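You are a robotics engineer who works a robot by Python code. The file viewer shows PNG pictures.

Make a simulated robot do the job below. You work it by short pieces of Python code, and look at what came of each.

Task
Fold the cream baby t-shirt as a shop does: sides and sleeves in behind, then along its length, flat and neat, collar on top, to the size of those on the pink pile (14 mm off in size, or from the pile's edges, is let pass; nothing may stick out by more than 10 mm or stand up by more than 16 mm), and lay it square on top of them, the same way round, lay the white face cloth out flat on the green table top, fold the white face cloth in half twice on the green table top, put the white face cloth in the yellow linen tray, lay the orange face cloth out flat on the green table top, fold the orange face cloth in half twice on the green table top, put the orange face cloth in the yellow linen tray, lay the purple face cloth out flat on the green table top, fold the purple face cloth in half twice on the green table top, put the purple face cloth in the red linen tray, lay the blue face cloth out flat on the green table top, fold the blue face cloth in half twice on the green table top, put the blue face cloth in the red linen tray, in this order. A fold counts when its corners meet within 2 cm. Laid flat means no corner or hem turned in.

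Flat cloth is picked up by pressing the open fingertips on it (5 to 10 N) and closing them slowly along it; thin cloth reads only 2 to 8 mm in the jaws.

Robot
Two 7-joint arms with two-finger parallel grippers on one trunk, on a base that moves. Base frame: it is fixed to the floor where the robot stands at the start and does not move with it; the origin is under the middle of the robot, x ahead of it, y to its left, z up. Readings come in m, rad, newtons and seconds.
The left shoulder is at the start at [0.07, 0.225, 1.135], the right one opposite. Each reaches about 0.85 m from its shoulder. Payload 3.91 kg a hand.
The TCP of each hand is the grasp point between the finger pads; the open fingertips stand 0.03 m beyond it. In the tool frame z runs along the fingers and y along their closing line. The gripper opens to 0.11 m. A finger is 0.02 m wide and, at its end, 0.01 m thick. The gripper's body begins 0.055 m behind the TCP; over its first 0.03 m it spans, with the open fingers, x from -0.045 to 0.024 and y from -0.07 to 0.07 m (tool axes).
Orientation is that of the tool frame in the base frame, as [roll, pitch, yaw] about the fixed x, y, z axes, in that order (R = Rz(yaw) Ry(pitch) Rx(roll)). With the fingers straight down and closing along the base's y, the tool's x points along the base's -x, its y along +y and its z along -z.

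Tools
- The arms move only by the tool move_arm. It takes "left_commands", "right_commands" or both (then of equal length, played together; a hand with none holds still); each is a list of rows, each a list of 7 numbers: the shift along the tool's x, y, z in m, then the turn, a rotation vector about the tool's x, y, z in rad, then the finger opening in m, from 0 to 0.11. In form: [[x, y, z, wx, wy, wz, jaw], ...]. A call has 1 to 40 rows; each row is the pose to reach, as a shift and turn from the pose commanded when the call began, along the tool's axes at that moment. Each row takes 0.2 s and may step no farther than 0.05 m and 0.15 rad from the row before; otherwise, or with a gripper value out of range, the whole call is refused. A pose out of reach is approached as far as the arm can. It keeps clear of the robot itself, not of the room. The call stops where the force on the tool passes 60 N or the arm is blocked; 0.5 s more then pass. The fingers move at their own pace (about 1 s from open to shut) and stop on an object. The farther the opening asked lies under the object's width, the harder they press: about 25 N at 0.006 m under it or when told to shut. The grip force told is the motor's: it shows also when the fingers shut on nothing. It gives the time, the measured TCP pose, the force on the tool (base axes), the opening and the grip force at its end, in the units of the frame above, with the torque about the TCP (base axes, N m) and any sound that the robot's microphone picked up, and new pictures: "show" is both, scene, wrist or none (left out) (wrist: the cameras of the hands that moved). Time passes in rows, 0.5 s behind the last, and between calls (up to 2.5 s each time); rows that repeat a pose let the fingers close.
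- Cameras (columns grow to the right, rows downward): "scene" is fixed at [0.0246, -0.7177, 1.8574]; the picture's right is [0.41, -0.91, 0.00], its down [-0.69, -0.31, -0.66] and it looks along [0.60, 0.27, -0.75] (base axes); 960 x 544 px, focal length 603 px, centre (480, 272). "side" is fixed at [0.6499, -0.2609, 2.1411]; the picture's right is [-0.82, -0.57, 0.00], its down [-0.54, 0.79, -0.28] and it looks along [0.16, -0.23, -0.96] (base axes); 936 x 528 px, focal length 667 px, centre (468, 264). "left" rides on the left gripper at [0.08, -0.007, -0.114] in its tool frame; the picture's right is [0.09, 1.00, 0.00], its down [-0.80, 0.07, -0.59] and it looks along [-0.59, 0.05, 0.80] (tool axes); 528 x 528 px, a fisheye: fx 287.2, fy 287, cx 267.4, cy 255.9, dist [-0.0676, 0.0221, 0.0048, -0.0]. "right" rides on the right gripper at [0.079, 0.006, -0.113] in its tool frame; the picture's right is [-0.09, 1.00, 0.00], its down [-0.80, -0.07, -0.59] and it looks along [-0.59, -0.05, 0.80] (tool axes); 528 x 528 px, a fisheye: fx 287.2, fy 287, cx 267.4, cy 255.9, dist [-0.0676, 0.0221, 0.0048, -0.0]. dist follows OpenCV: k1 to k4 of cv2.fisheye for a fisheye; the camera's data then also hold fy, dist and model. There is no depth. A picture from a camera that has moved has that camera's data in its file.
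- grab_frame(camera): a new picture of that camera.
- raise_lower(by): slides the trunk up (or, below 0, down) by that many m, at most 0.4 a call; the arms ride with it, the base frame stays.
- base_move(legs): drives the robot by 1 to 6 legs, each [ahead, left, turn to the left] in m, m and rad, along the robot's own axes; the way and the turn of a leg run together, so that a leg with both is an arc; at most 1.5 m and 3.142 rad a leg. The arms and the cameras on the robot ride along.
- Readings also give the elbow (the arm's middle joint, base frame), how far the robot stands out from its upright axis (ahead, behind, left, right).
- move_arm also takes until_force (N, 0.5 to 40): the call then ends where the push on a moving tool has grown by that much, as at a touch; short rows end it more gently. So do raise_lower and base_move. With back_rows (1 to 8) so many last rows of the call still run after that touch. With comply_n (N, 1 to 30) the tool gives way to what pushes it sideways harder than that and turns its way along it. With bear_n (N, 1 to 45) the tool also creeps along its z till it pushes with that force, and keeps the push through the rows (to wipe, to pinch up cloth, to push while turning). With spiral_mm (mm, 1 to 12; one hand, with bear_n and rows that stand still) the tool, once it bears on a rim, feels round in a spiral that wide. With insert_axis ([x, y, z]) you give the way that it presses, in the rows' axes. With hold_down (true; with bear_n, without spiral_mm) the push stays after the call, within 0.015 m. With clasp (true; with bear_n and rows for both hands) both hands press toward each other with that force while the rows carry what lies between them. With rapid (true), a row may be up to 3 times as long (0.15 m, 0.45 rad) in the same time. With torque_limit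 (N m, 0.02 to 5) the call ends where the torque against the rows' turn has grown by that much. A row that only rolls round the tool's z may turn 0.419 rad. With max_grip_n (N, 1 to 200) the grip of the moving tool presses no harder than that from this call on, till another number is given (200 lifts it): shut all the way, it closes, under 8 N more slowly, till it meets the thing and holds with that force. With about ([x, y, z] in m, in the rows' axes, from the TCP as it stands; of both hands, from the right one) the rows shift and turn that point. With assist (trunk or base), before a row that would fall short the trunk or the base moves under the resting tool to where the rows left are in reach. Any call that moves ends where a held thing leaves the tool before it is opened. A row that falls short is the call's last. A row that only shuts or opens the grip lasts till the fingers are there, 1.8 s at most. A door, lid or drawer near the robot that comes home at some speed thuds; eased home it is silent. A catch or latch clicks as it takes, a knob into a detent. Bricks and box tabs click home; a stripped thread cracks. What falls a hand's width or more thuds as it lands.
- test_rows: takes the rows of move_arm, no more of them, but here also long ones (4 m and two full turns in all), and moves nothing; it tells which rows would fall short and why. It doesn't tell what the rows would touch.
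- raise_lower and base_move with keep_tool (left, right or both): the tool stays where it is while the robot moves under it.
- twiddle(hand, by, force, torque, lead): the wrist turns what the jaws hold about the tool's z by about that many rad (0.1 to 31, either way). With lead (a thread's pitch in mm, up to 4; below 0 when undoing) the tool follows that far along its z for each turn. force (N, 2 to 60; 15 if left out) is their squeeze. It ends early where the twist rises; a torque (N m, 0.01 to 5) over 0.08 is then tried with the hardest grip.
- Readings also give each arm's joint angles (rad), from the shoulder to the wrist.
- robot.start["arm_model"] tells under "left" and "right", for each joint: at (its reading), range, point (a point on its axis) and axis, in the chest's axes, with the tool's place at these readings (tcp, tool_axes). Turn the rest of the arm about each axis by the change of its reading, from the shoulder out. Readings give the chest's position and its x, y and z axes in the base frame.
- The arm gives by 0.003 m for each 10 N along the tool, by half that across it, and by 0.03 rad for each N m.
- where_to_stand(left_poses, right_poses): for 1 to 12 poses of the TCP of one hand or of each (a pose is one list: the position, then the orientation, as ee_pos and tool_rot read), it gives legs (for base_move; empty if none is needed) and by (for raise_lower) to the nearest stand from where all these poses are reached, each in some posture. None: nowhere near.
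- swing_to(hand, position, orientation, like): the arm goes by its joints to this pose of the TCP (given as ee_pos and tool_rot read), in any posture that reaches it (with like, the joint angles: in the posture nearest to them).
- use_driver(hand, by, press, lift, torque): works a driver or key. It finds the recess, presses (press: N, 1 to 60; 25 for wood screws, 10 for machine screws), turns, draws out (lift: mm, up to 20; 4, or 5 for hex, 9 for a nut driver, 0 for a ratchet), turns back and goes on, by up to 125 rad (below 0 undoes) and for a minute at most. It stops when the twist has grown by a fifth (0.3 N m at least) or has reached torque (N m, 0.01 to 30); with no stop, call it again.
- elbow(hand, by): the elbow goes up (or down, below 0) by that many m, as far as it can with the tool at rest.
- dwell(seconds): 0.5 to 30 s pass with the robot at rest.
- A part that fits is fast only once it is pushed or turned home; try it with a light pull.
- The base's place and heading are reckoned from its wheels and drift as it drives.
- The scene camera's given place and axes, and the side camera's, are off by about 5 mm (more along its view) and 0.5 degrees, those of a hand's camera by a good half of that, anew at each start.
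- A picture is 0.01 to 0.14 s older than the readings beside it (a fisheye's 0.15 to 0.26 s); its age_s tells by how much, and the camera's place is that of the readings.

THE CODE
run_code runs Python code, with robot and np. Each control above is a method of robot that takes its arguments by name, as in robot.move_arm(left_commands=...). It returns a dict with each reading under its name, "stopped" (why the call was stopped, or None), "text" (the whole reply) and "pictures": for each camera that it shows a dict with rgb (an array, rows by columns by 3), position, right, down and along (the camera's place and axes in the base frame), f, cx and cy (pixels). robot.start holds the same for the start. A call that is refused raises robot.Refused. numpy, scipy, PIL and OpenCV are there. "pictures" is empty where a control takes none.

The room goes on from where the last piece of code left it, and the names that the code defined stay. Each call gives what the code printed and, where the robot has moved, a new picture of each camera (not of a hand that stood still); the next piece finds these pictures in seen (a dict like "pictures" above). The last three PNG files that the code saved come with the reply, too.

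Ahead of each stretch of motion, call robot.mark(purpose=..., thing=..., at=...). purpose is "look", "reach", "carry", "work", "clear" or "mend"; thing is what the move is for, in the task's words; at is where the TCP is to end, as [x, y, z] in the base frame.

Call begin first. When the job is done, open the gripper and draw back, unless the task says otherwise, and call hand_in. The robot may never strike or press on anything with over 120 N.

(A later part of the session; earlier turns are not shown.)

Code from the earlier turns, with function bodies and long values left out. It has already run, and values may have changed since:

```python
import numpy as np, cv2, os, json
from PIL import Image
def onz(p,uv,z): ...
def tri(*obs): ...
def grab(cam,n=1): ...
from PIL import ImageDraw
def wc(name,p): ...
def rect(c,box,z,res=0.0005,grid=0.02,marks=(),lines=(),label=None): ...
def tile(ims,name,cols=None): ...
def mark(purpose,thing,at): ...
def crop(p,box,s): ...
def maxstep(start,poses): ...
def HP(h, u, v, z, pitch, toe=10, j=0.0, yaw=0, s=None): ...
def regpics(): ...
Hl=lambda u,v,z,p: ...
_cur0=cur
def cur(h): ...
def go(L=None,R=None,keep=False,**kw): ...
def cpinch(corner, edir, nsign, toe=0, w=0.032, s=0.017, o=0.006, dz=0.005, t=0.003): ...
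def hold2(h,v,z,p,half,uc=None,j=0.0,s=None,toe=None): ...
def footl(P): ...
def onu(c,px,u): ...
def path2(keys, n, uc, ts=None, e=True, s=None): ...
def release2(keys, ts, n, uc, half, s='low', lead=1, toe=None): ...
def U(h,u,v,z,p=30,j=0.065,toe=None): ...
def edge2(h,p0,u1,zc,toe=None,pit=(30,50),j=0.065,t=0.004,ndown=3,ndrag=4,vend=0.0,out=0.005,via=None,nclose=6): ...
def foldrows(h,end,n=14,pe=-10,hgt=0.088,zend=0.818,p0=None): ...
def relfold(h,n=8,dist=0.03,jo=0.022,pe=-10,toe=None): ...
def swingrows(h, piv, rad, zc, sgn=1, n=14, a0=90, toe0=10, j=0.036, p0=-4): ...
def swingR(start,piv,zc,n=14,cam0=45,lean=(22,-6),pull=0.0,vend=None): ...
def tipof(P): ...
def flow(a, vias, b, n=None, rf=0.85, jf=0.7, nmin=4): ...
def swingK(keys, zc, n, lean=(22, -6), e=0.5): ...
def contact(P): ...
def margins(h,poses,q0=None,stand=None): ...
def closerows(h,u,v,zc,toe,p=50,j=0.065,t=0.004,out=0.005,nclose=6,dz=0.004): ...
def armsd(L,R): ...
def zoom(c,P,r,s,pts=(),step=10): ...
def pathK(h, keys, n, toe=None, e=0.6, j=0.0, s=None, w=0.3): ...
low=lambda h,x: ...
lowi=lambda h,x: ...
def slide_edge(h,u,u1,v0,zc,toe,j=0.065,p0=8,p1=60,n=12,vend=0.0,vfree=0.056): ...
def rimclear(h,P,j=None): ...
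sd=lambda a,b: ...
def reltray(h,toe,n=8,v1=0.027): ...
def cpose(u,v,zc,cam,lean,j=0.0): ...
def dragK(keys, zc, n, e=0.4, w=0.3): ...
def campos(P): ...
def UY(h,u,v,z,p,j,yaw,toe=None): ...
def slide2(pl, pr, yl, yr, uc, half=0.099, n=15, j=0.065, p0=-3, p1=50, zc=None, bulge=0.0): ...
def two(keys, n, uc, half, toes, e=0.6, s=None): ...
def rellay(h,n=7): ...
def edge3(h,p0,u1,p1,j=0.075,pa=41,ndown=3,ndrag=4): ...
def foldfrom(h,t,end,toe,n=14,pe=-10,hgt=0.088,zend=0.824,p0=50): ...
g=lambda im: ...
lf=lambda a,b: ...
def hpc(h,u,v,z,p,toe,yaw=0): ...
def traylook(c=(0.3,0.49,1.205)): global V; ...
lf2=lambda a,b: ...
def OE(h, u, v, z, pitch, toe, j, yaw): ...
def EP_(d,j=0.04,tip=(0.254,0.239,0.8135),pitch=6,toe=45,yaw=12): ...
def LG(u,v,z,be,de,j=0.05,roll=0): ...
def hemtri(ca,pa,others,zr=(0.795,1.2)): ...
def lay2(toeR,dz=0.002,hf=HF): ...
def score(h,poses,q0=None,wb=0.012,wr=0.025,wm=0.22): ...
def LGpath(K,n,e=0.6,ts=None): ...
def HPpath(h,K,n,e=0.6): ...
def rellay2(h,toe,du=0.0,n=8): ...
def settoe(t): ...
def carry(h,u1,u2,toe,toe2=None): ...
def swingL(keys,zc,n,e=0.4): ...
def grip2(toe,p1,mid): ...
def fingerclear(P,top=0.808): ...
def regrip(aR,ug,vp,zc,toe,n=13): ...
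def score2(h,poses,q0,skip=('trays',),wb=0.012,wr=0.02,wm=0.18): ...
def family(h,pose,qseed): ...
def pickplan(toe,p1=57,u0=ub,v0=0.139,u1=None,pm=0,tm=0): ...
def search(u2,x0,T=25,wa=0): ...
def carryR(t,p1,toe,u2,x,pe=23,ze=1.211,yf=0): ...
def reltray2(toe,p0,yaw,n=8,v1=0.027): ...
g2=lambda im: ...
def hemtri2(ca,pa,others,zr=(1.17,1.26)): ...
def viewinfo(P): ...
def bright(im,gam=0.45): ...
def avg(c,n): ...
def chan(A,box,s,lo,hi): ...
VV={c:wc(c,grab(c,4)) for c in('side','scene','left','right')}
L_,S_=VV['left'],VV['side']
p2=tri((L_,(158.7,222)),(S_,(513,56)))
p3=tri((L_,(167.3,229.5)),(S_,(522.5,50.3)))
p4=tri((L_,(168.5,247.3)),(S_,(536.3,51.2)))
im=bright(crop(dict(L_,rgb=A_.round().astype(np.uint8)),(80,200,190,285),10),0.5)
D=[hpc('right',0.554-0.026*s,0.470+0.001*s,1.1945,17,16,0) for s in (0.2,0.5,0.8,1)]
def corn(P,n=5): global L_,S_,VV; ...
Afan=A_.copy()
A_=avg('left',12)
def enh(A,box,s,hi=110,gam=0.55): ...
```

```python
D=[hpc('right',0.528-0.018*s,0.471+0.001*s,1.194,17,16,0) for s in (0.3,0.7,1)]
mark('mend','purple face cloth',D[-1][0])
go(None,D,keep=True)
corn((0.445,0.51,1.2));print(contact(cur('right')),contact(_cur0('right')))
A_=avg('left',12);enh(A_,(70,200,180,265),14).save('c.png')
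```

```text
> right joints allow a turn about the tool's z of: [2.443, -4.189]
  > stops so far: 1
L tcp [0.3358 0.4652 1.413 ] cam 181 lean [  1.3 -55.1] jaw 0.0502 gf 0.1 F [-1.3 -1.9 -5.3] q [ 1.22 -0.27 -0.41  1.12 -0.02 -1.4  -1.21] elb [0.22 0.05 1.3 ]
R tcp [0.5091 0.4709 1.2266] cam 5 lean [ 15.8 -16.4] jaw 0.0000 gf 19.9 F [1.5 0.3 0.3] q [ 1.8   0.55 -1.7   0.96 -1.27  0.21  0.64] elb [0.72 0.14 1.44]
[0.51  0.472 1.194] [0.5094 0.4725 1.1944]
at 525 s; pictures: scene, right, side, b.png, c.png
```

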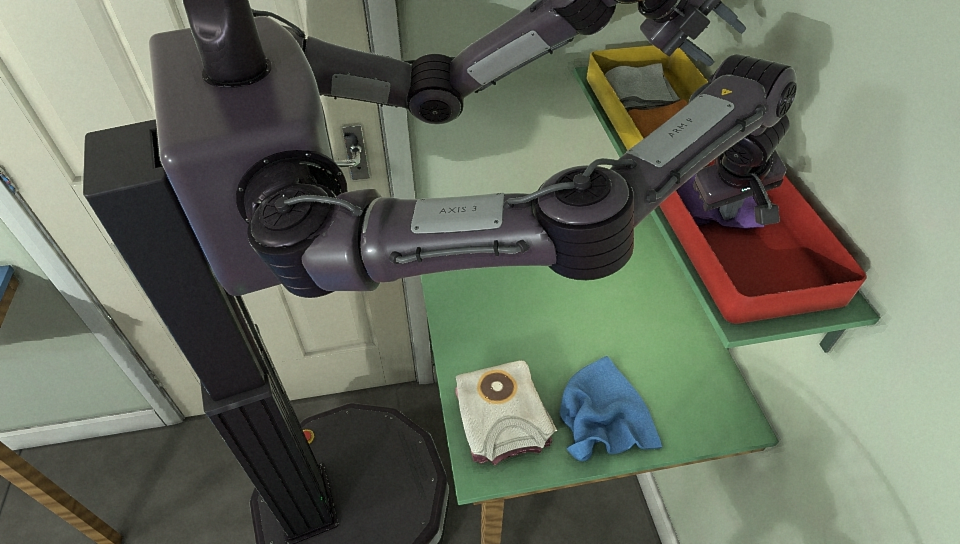

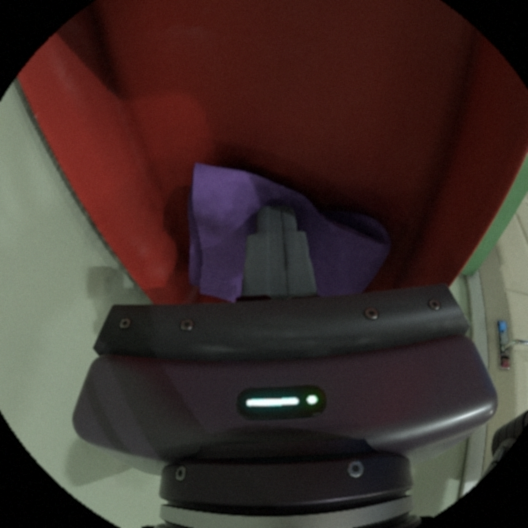

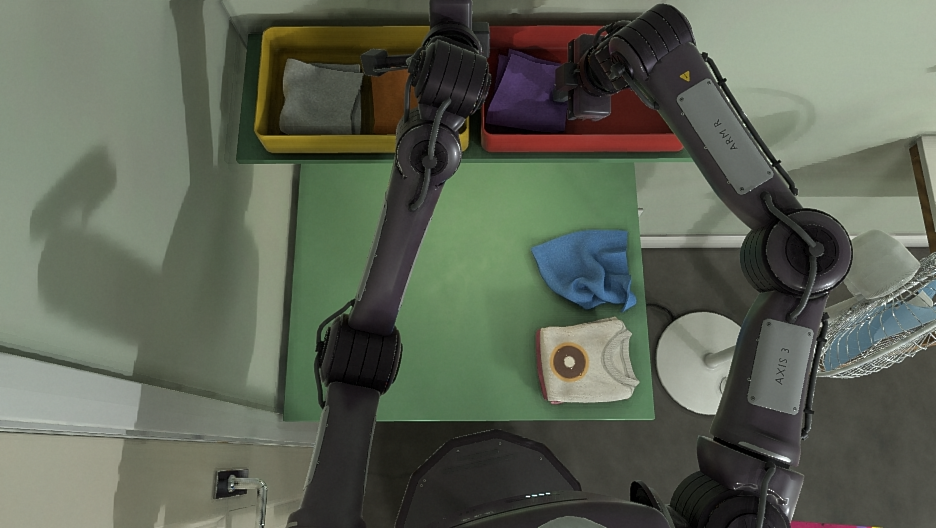

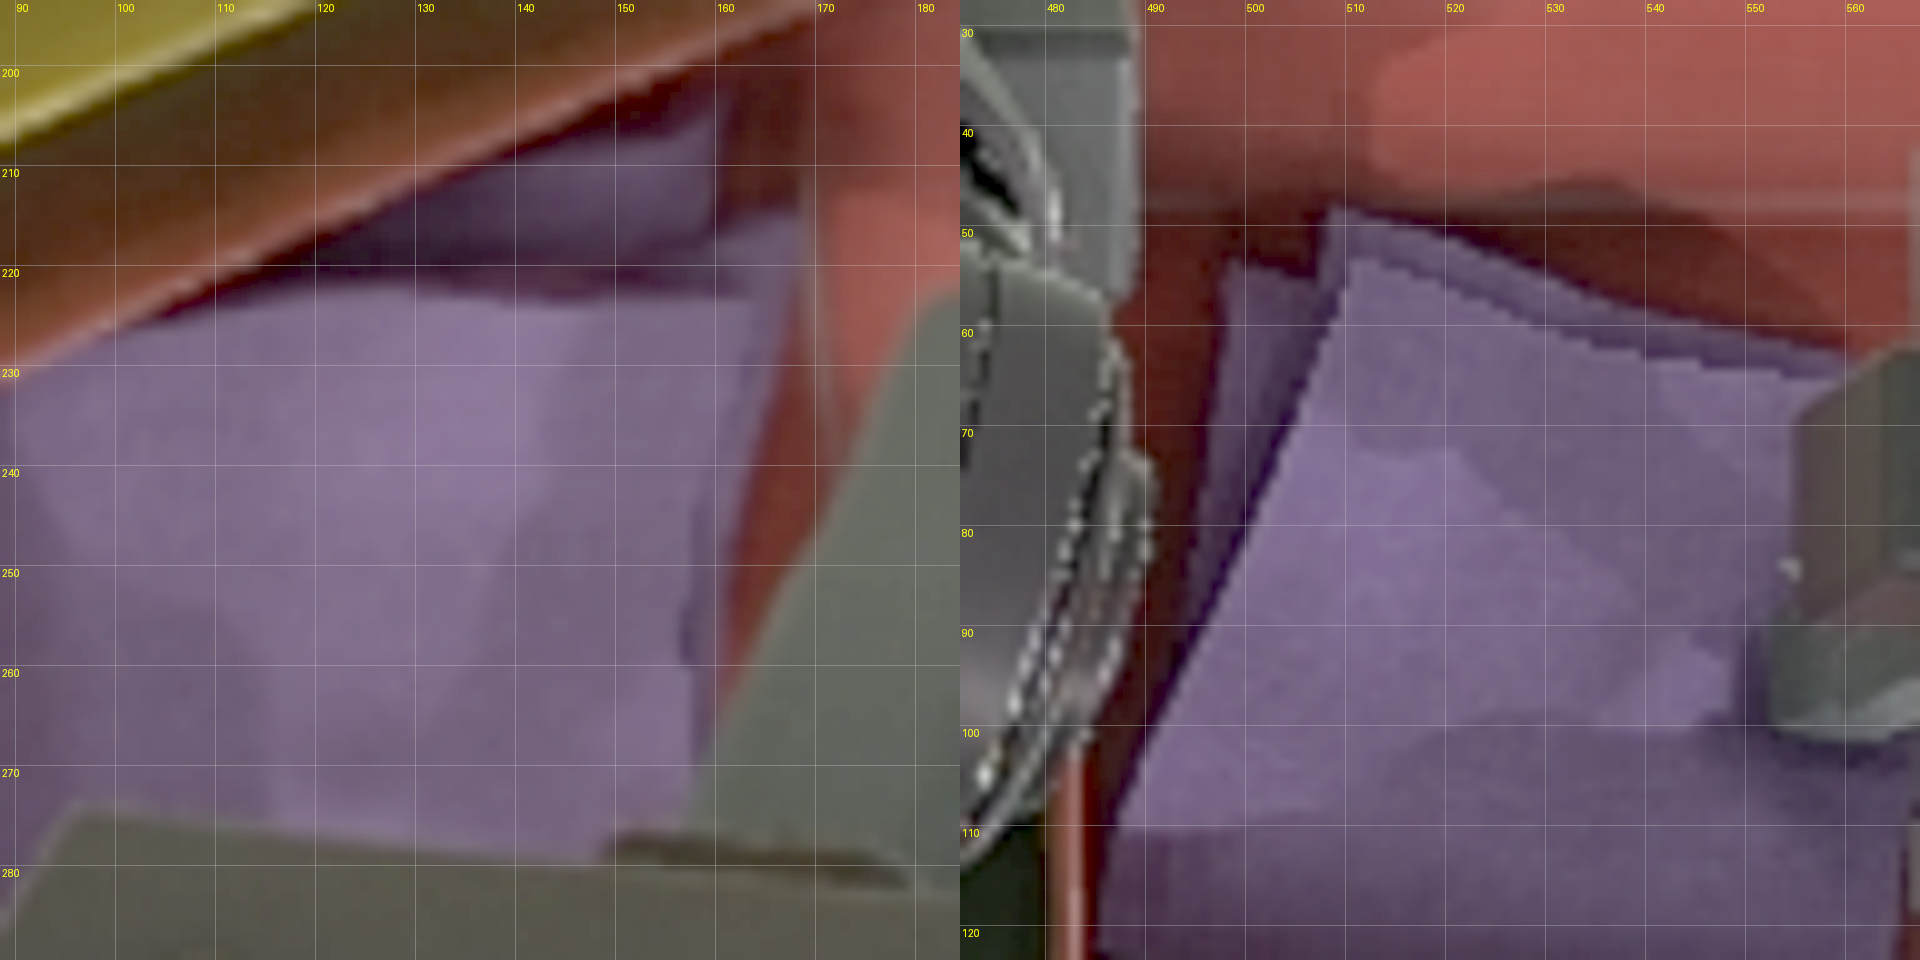

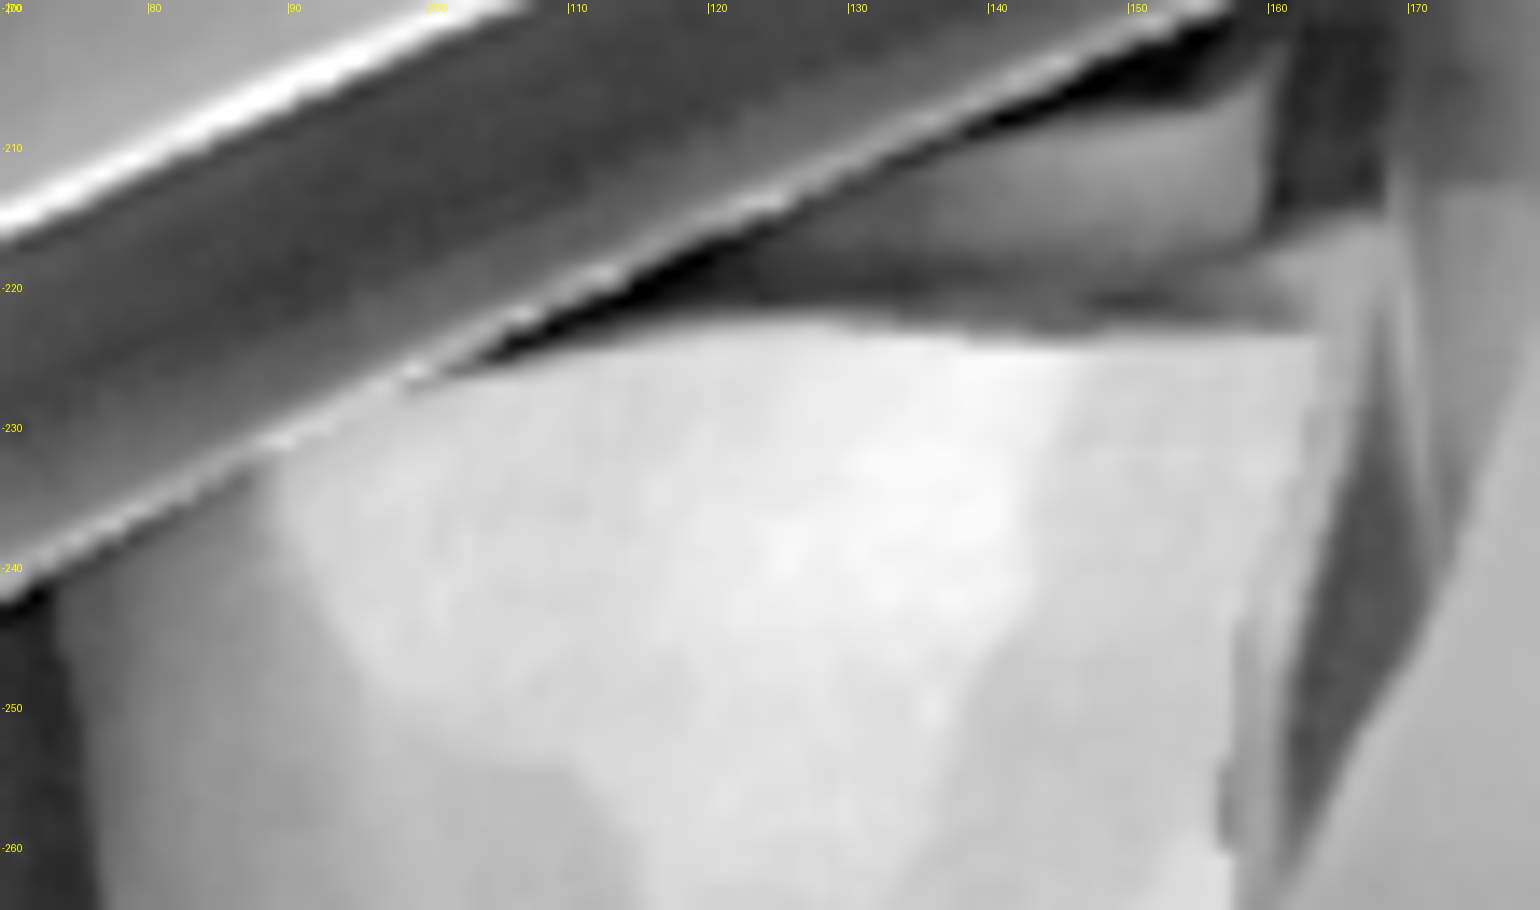

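```python
a=cur('right');ta=tipof(a)
T0=HP('right',0.562,0.505,1.236,24,6,0,0);tb=tipof(T0)
P=flow(a,[ta+[0.001,0.001,0.02],ta+[0.015,0.010,0.04]],T0,n=6)
print(maxstep(a,P),margins('right',P),rimclear('right',P))
mark('mend','purple face cloth',T0[0])
go(None,P)
corn((0.445,0.51,1.2))
tile([bright(rect(VV[c],(0.37,0.37,0.62,0.60),1.2,0.0003,label=c),0.7) for c in ('right','side','scene','left')],'c.png',2)
```

```text
0.44002319501344755 mar 0.16@2 j4 body 0.058@2 err 0.000 shelf 0.026 trays -0.020 q [ 1.89  0.56 -1.78  0.92 -1.29  0.1   0.58] [0.019 0.035 0.048 0.047 0.046 0.045]
  > right joints allow a turn about the tool's z of: [2.443, -4.014]
  > stops so far: 1
L tcp [0.3356 0.4651 1.4131] cam 181 lean [  1.3 -55.1] jaw 0.0502 gf 0.1 F [-1.4 -1.9 -4.1] q [ 1.22 -0.27 -0.41  1.13 -0.02 -1.4  -1.21] elb [0.22 0.05 1.3 ]
R tcp [0.5646 0.4927 1.2634] cam 3 lean [  6.2 -24. ] jaw 0.0000 gf 19.5 F [-2.  -1.3  0.4] q [ 1.93  0.58 -1.85  0.98 -1.26  0.14  0.63] elb [0.73 0.13 1.47]
at 527 s; pictures: scene, right, side, b.png, c.png
```

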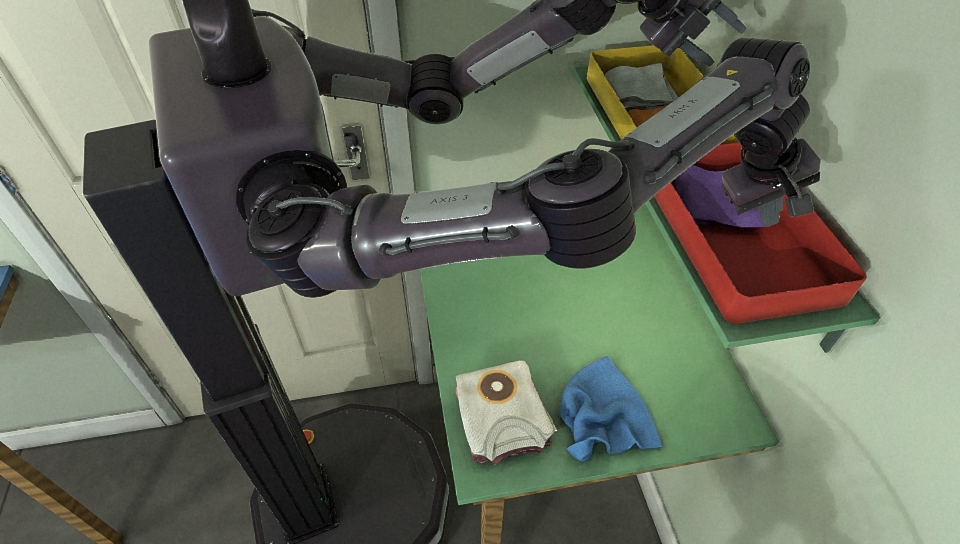

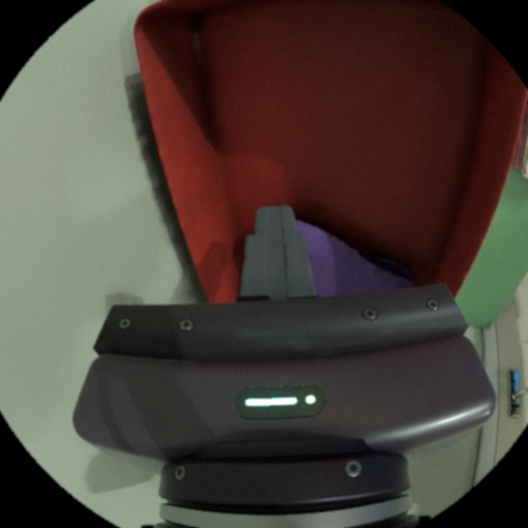

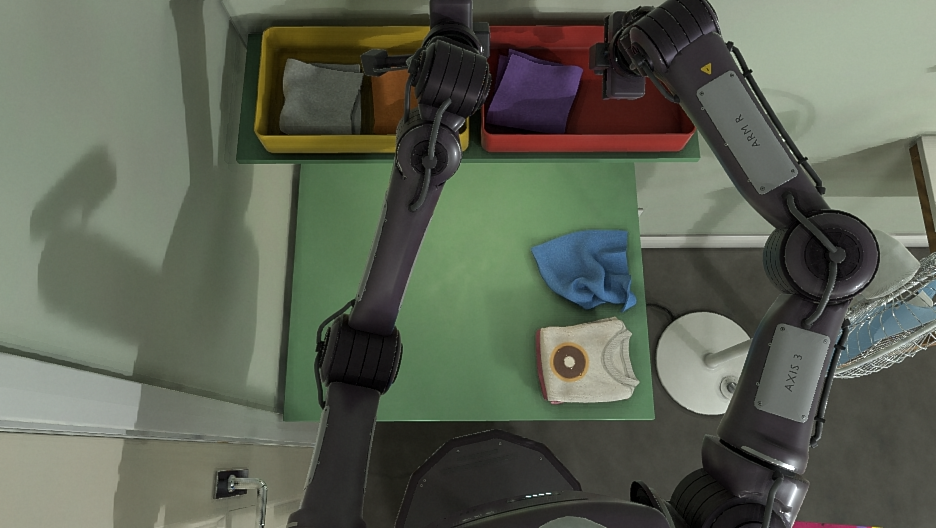

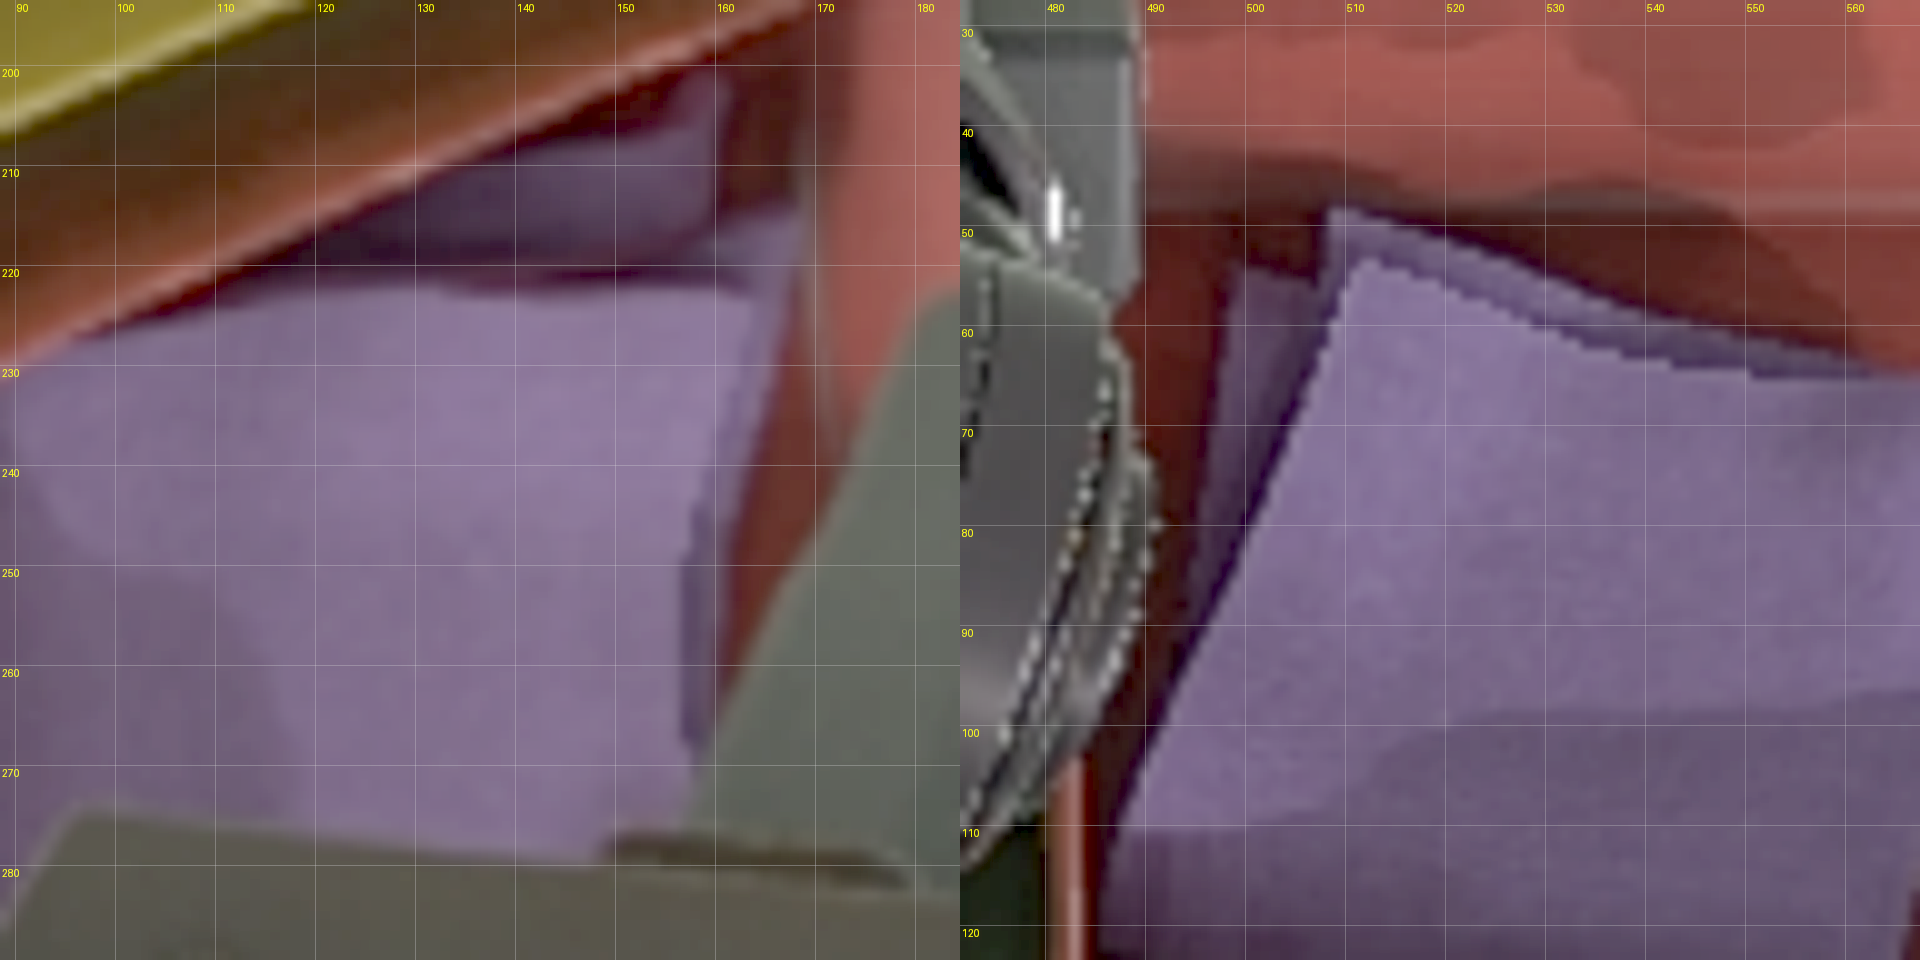

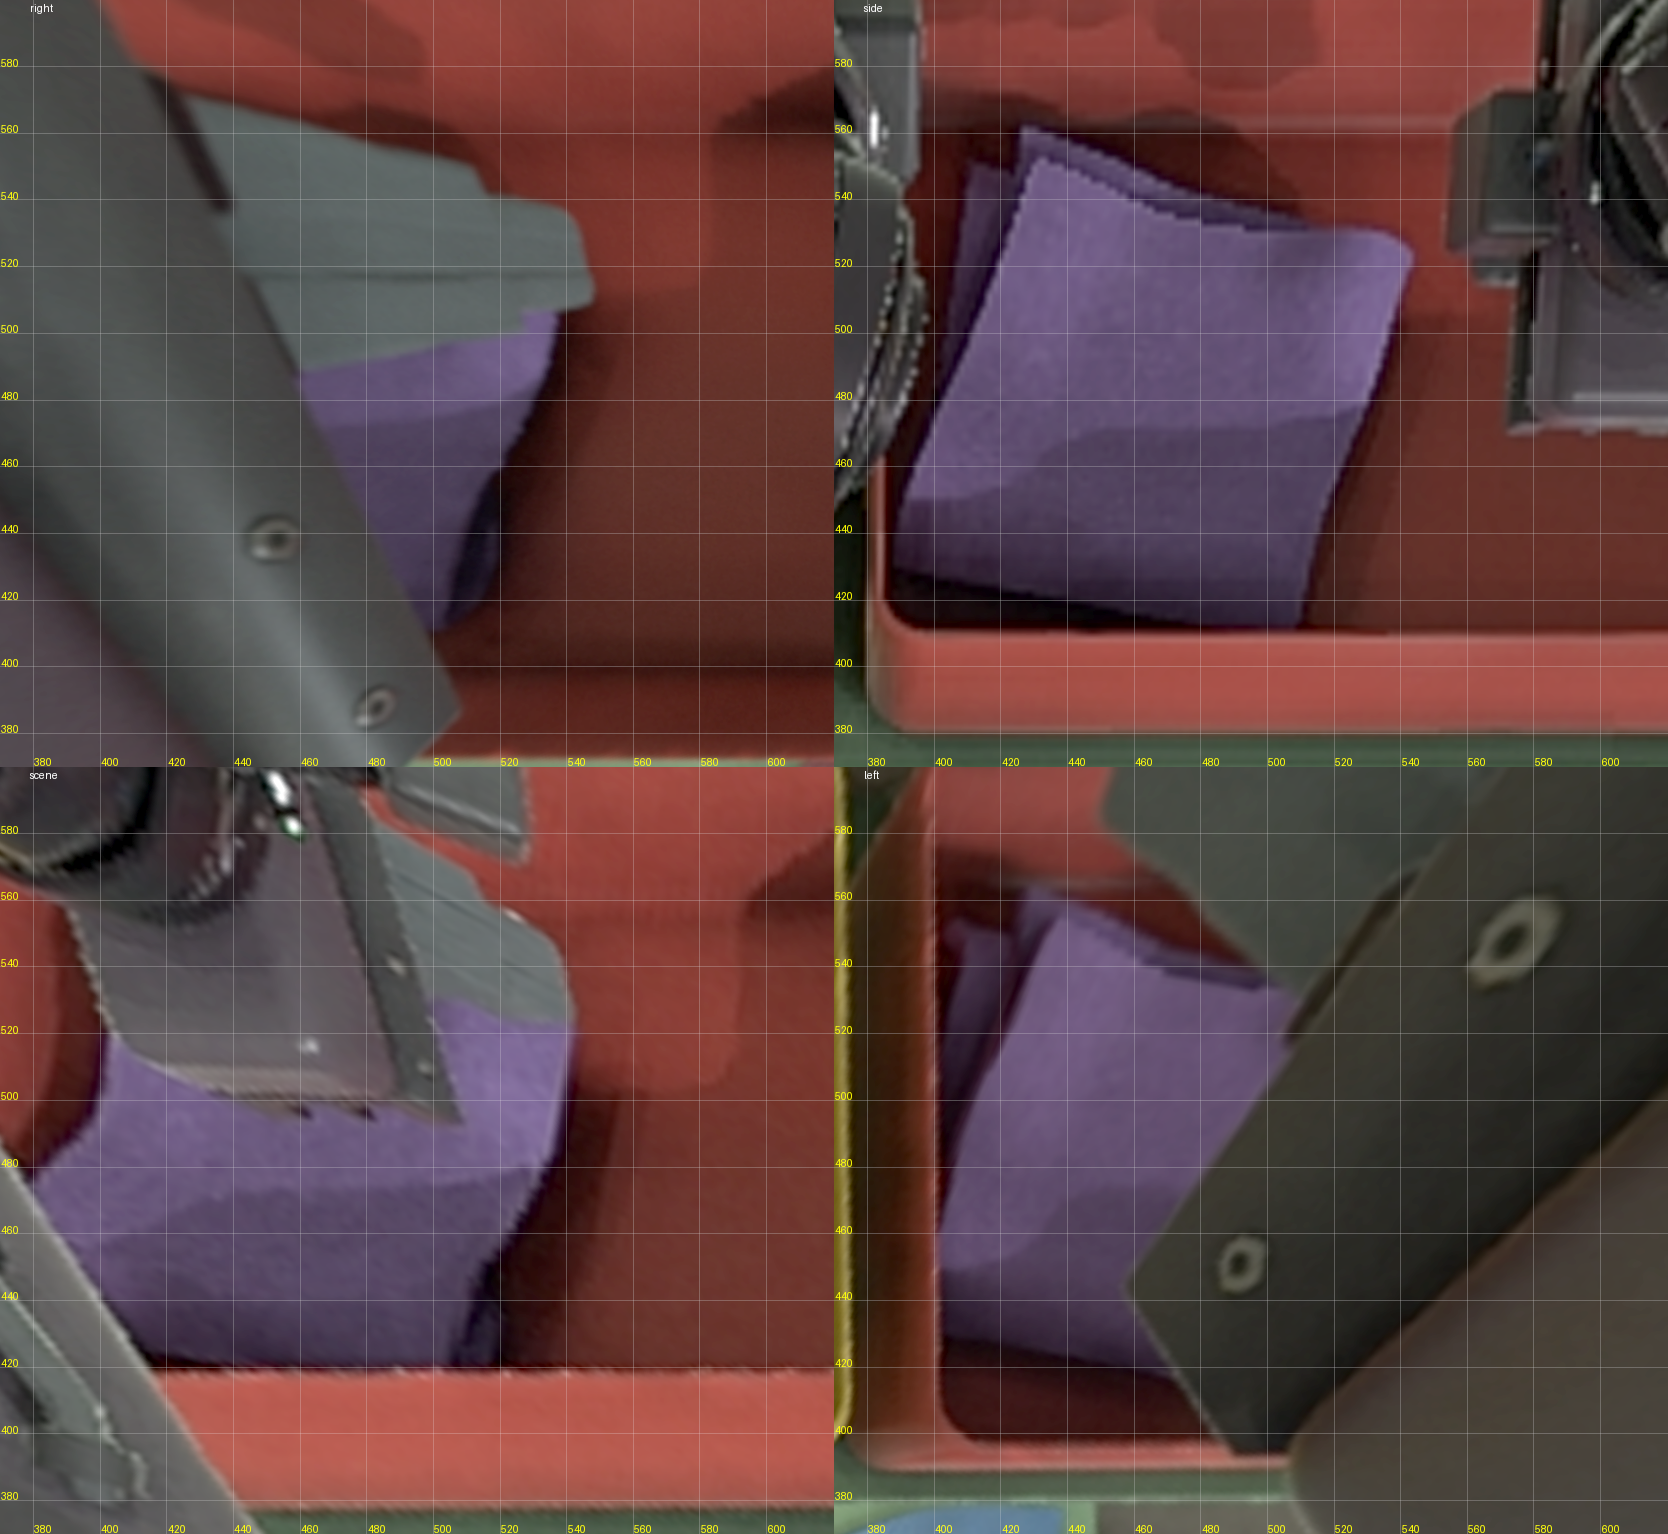

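```python
K=[(0.562,0.505,1.236,24,6,0),(0.559,0.505,1.212,24,6,0),(0.553,0.506,1.2005,24,6,0),(0.545,0.506,1.1995,24,6,0),(0.531,0.507,1.1995,24,6,0)]
P=pathK('right',K,8,e=0.5)
print(margins('right',P),rimclear('right',P),contact(P[-1]))
mark('mend','purple face cloth',P[-1][0])
go(None,P,keep=True)
corn((0.445,0.51,1.2))
tile([bright(rect(VV[c],(0.37,0.37,0.62,0.60),1.2,0.0003,label=c),0.7) for c in ('right','side')],'c.png',2)
```

```text
mar 0.22@0 j4 body 0.058@7 err 0.000 shelf 0.017 trays -0.020 q [ 1.84  0.51 -1.84  0.94 -1.2   0.1   0.66] [0.041 0.034 0.027 0.021 0.018 0.018 0.019 0.019] [0.5372 0.5    1.1957]
  > right joints allow a turn about the tool's z of: [2.618, -4.014]
  > stops so far: 1
L tcp [0.3354 0.4655 1.4129] cam 181 lean [  1.3 -55.1] jaw 0.0502 gf 0.0 F [-1.4 -1.1 -4.3] q [ 1.22 -0.27 -0.41  1.12 -0.02 -1.4  -1.21] elb [0.22 0.05 1.3 ]
R tcp [0.5337 0.4951 1.2265] cam 2 lean [  5.8 -23.8] jaw 0.0000 gf 19.6 F [ 0.1 -0.6  0. ] q [ 1.86  0.52 -1.84  0.97 -1.21  0.09  0.68] elb [0.71 0.13 1.45]
at 529 s; pictures: scene, right, side, b.png, c.png
```

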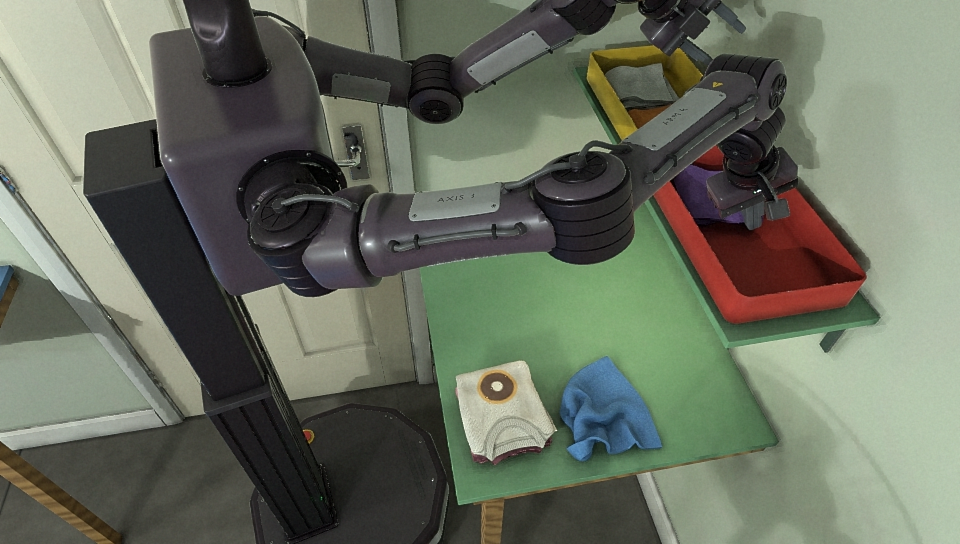

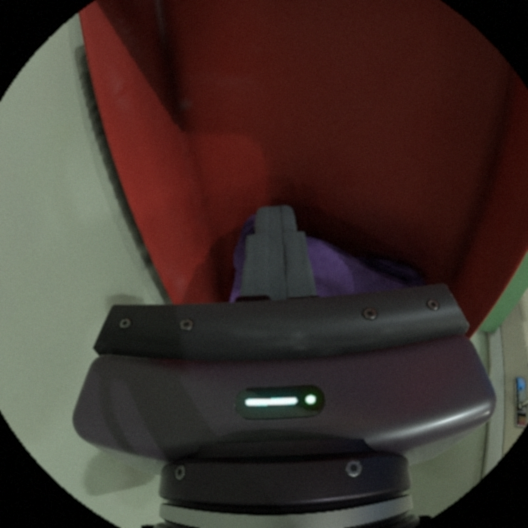

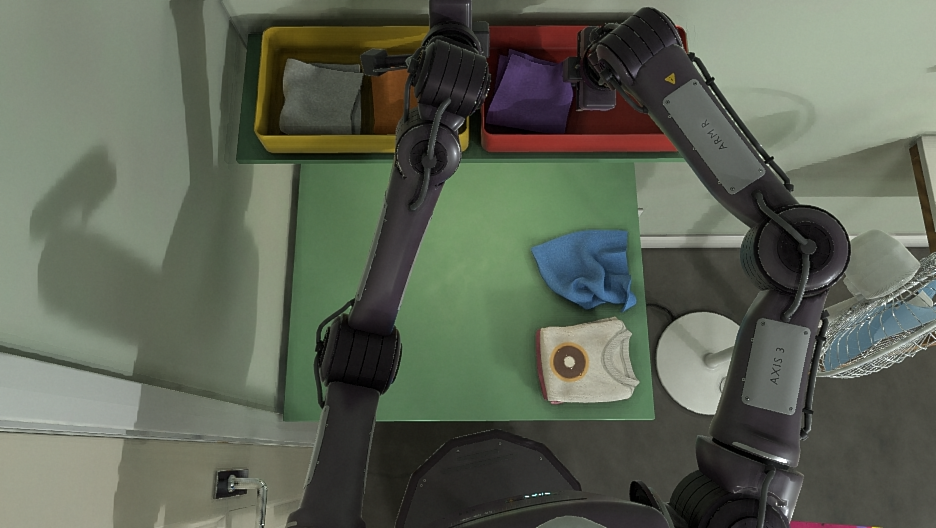

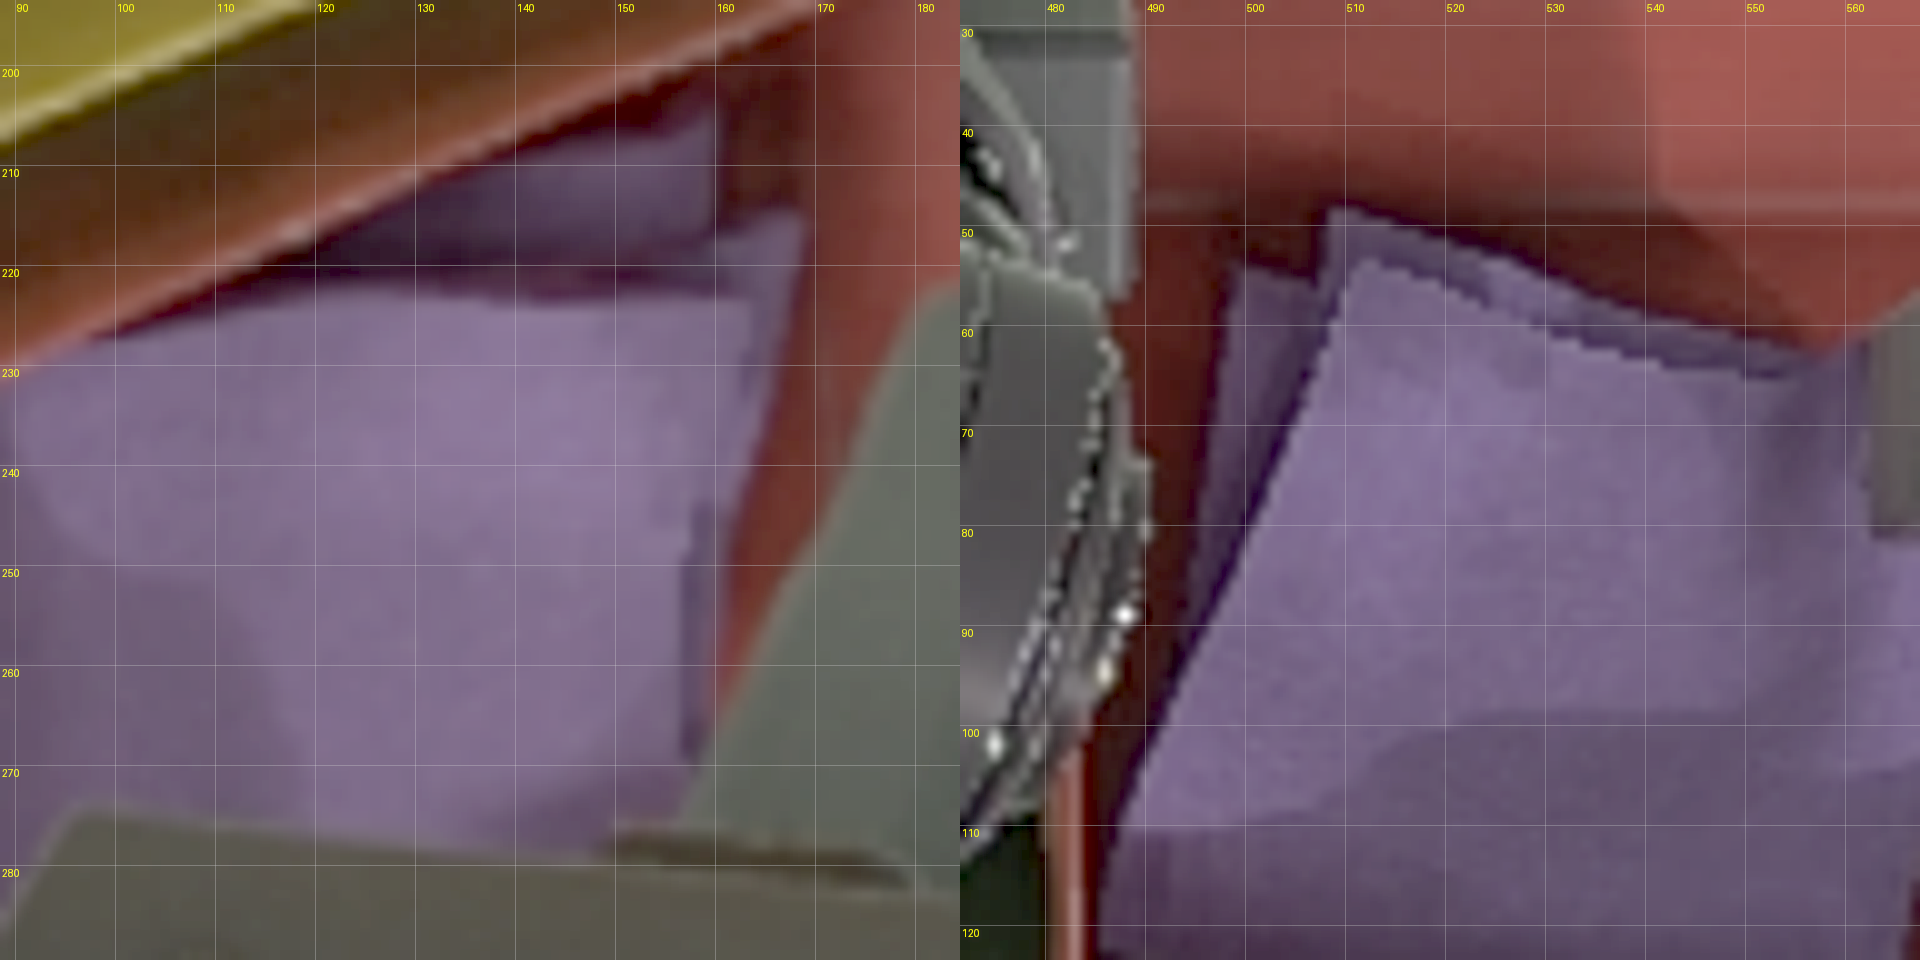

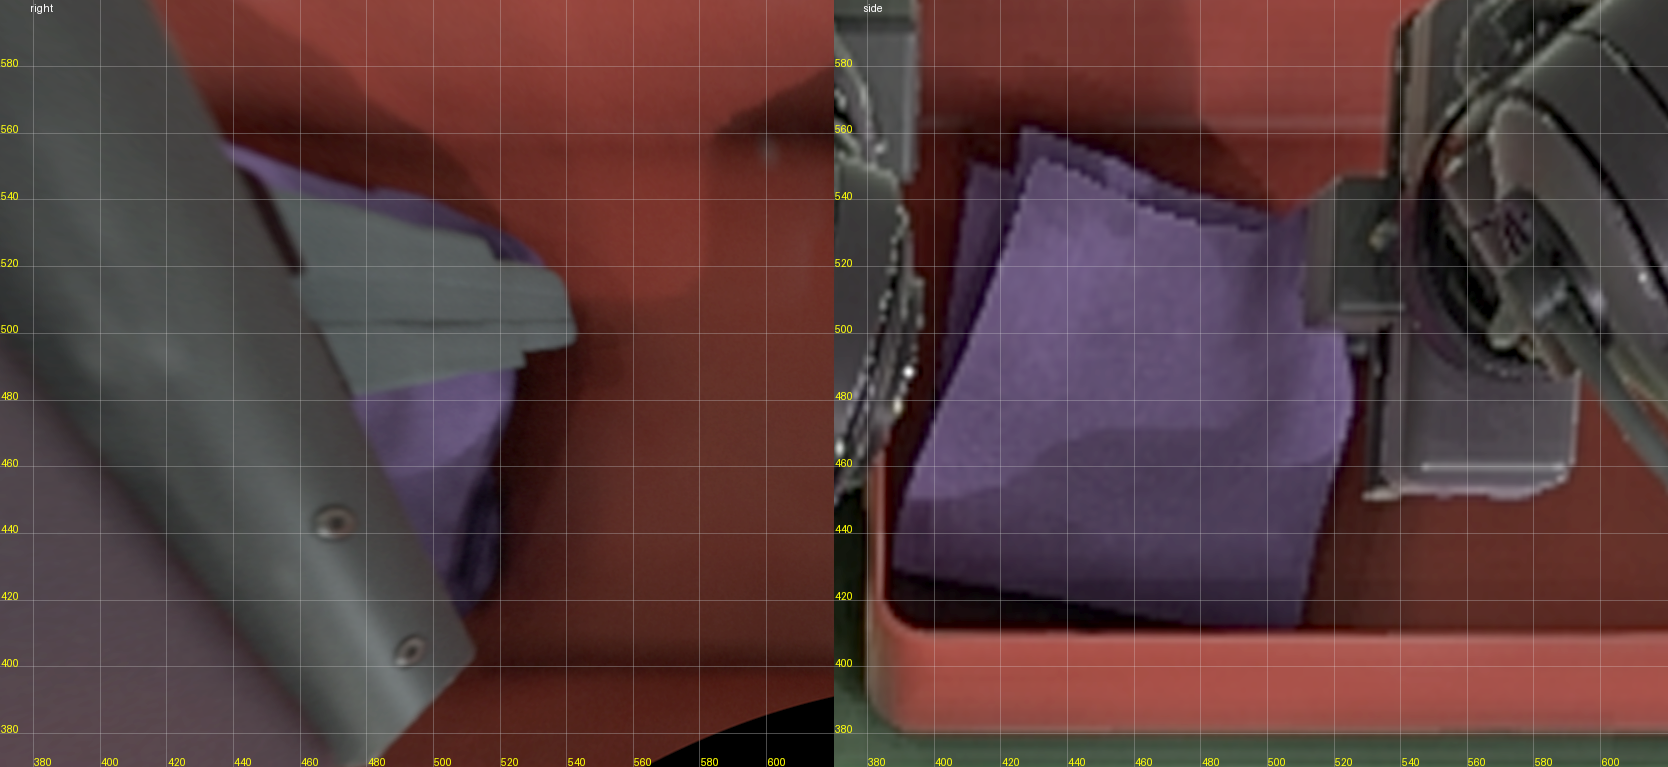

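```python
p2=tri((L_,(160.3,204.8)),(S_,(498.7,53.7)))[0];p3=tri((L_,(168.9,214.5)),(S_,(508.5,48)))[0];p4=tri((L_,(163.7,223)),(S_,(511,53.3)))[0]
for z in(1.184,1.187,1.19):print('p1',onz(L_,(160.3,200.5),z))
print(p2,p3,p4,[np.round(np.linalg.norm((a-b)[:2]),4) for a,b in((p2,p3),(p2,p4),(p3,p4))])
print(S_['position'],L_['position'])
A_=avg('left',16);im1=enh(A_,(120,190,180,235),16,hi=80)
B_=avg('side',16);im2=enh(B_,(485,38,545,83),16,hi=110)
tile([im1,im2],'b.png',2)
```

```text
p1 [0.4115 0.5638 1.184 ]
p1 [0.41   0.5618 1.187 ]
p1 [0.4085 0.5598 1.19  ]
[0.4106 0.5543 1.197 ] [0.4262 0.5624 1.2019] [0.4294 0.5471 1.2102] [np.float64(0.0176), np.float64(0.0201), np.float64(0.0156)]
[ 0.3534 -0.0684  2.1352] [0.261  0.3689 1.4777]
at 529 s; pictures: b.png
```

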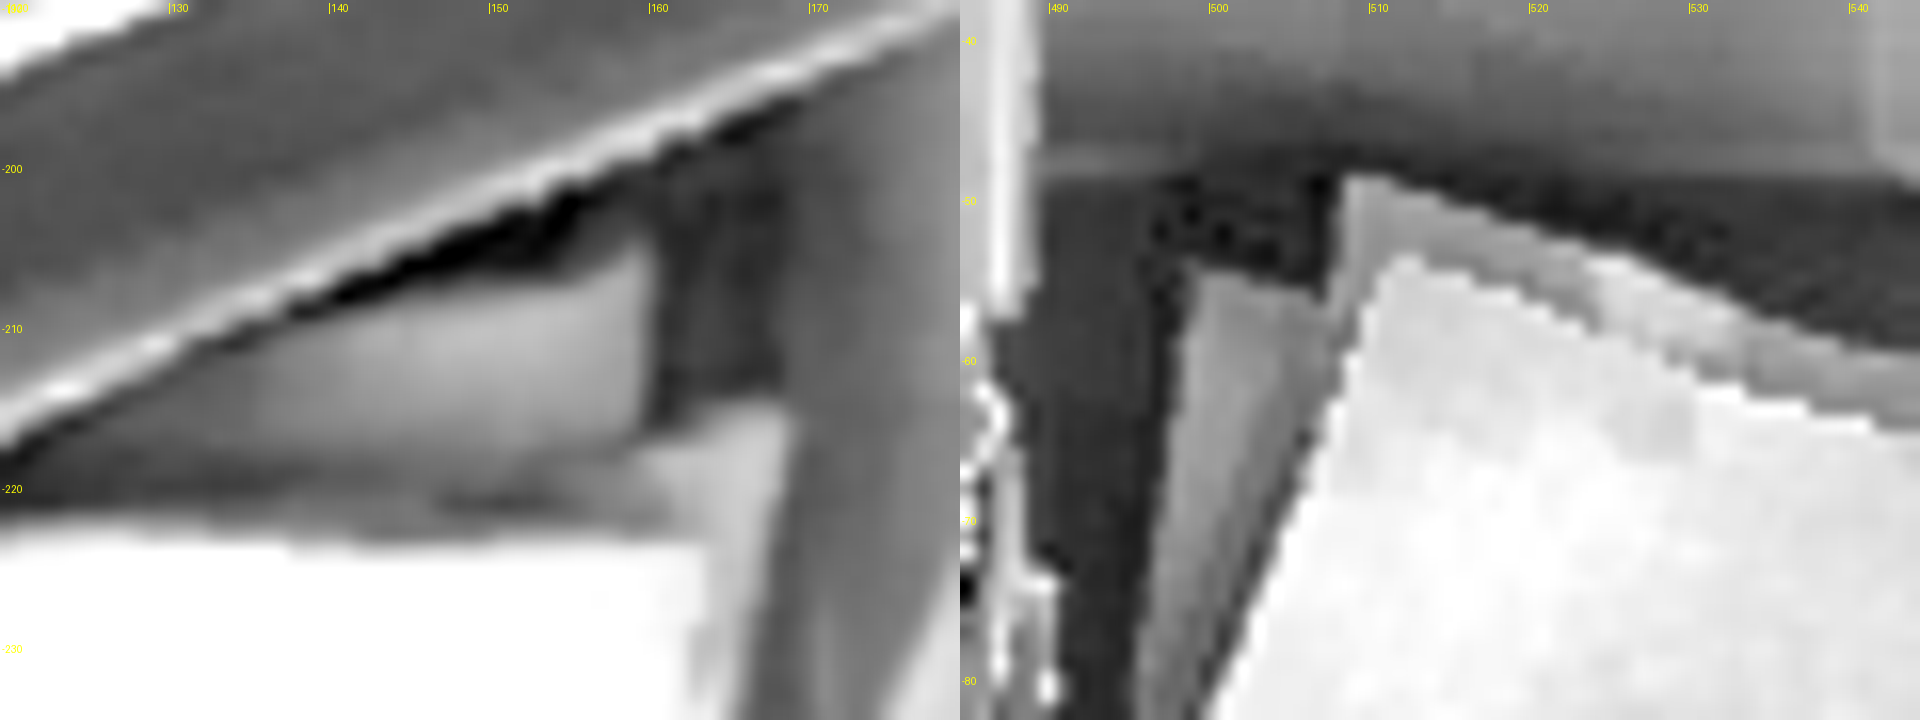

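```python
a=cur('right');ta=tipof(a)
T0=hpc('right',0.458,0.520,1.2025,24,20,0);tb=tipof(T0)
P=flow(a,[ta+[0.010,0,0.016],ta+[0.004,0.003,0.046],(ta+tb)/2+[0,0,0.048],tb+[0.003,0,0.02]],T0,n=9)
D=[hpc('right',0.458-0.015*s,0.520+0.003*s,1.2025,24,20,0) for s in (0.25,0.6,0.9,1)]
print(maxstep(a,P+D),margins('right',P+D),rimclear('right',P+D),armsd([cur('left')]*13,P+D).min())
mark('mend','purple face cloth',D[-1][0])
go(None,P+D,keep=True)
corn((0.445,0.51,1.2))
```

```text
0.607827644441467 mar 0.24@2 j4 body 0.048@12 err 0.000 shelf 0.024 trays -0.020 q [ 1.77  0.33 -1.76  0.68 -1.09  0.29  0.6 ] [0.022 0.032 0.051 0.058 0.06  0.057 0.05  0.044 0.04  0.041 0.042 0.043 0.043] 0.087
  > right joints allow a turn about the tool's z of: [2.793, -4.189]
  > stops so far: 1
L tcp [0.336  0.4651 1.4132] cam 181 lean [  1.3 -55.1] jaw 0.0502 gf 0.1 F [-1.3 -1.3 -3.9] q [ 1.22 -0.27 -0.41  1.12 -0.02 -1.4  -1.21] elb [0.22 0.05 1.3 ]
R tcp [0.4451 0.5192 1.2347] cam 8 lean [ 19.6 -22.5] jaw 0.0000 gf 19.7 F [ 2.5 -0.5  0.1] q [ 1.79  0.34 -1.78  0.7  -1.09  0.28  0.62] elb [0.65 0.15 1.44]
at 532 s; pictures: scene, right, side, b.png
```

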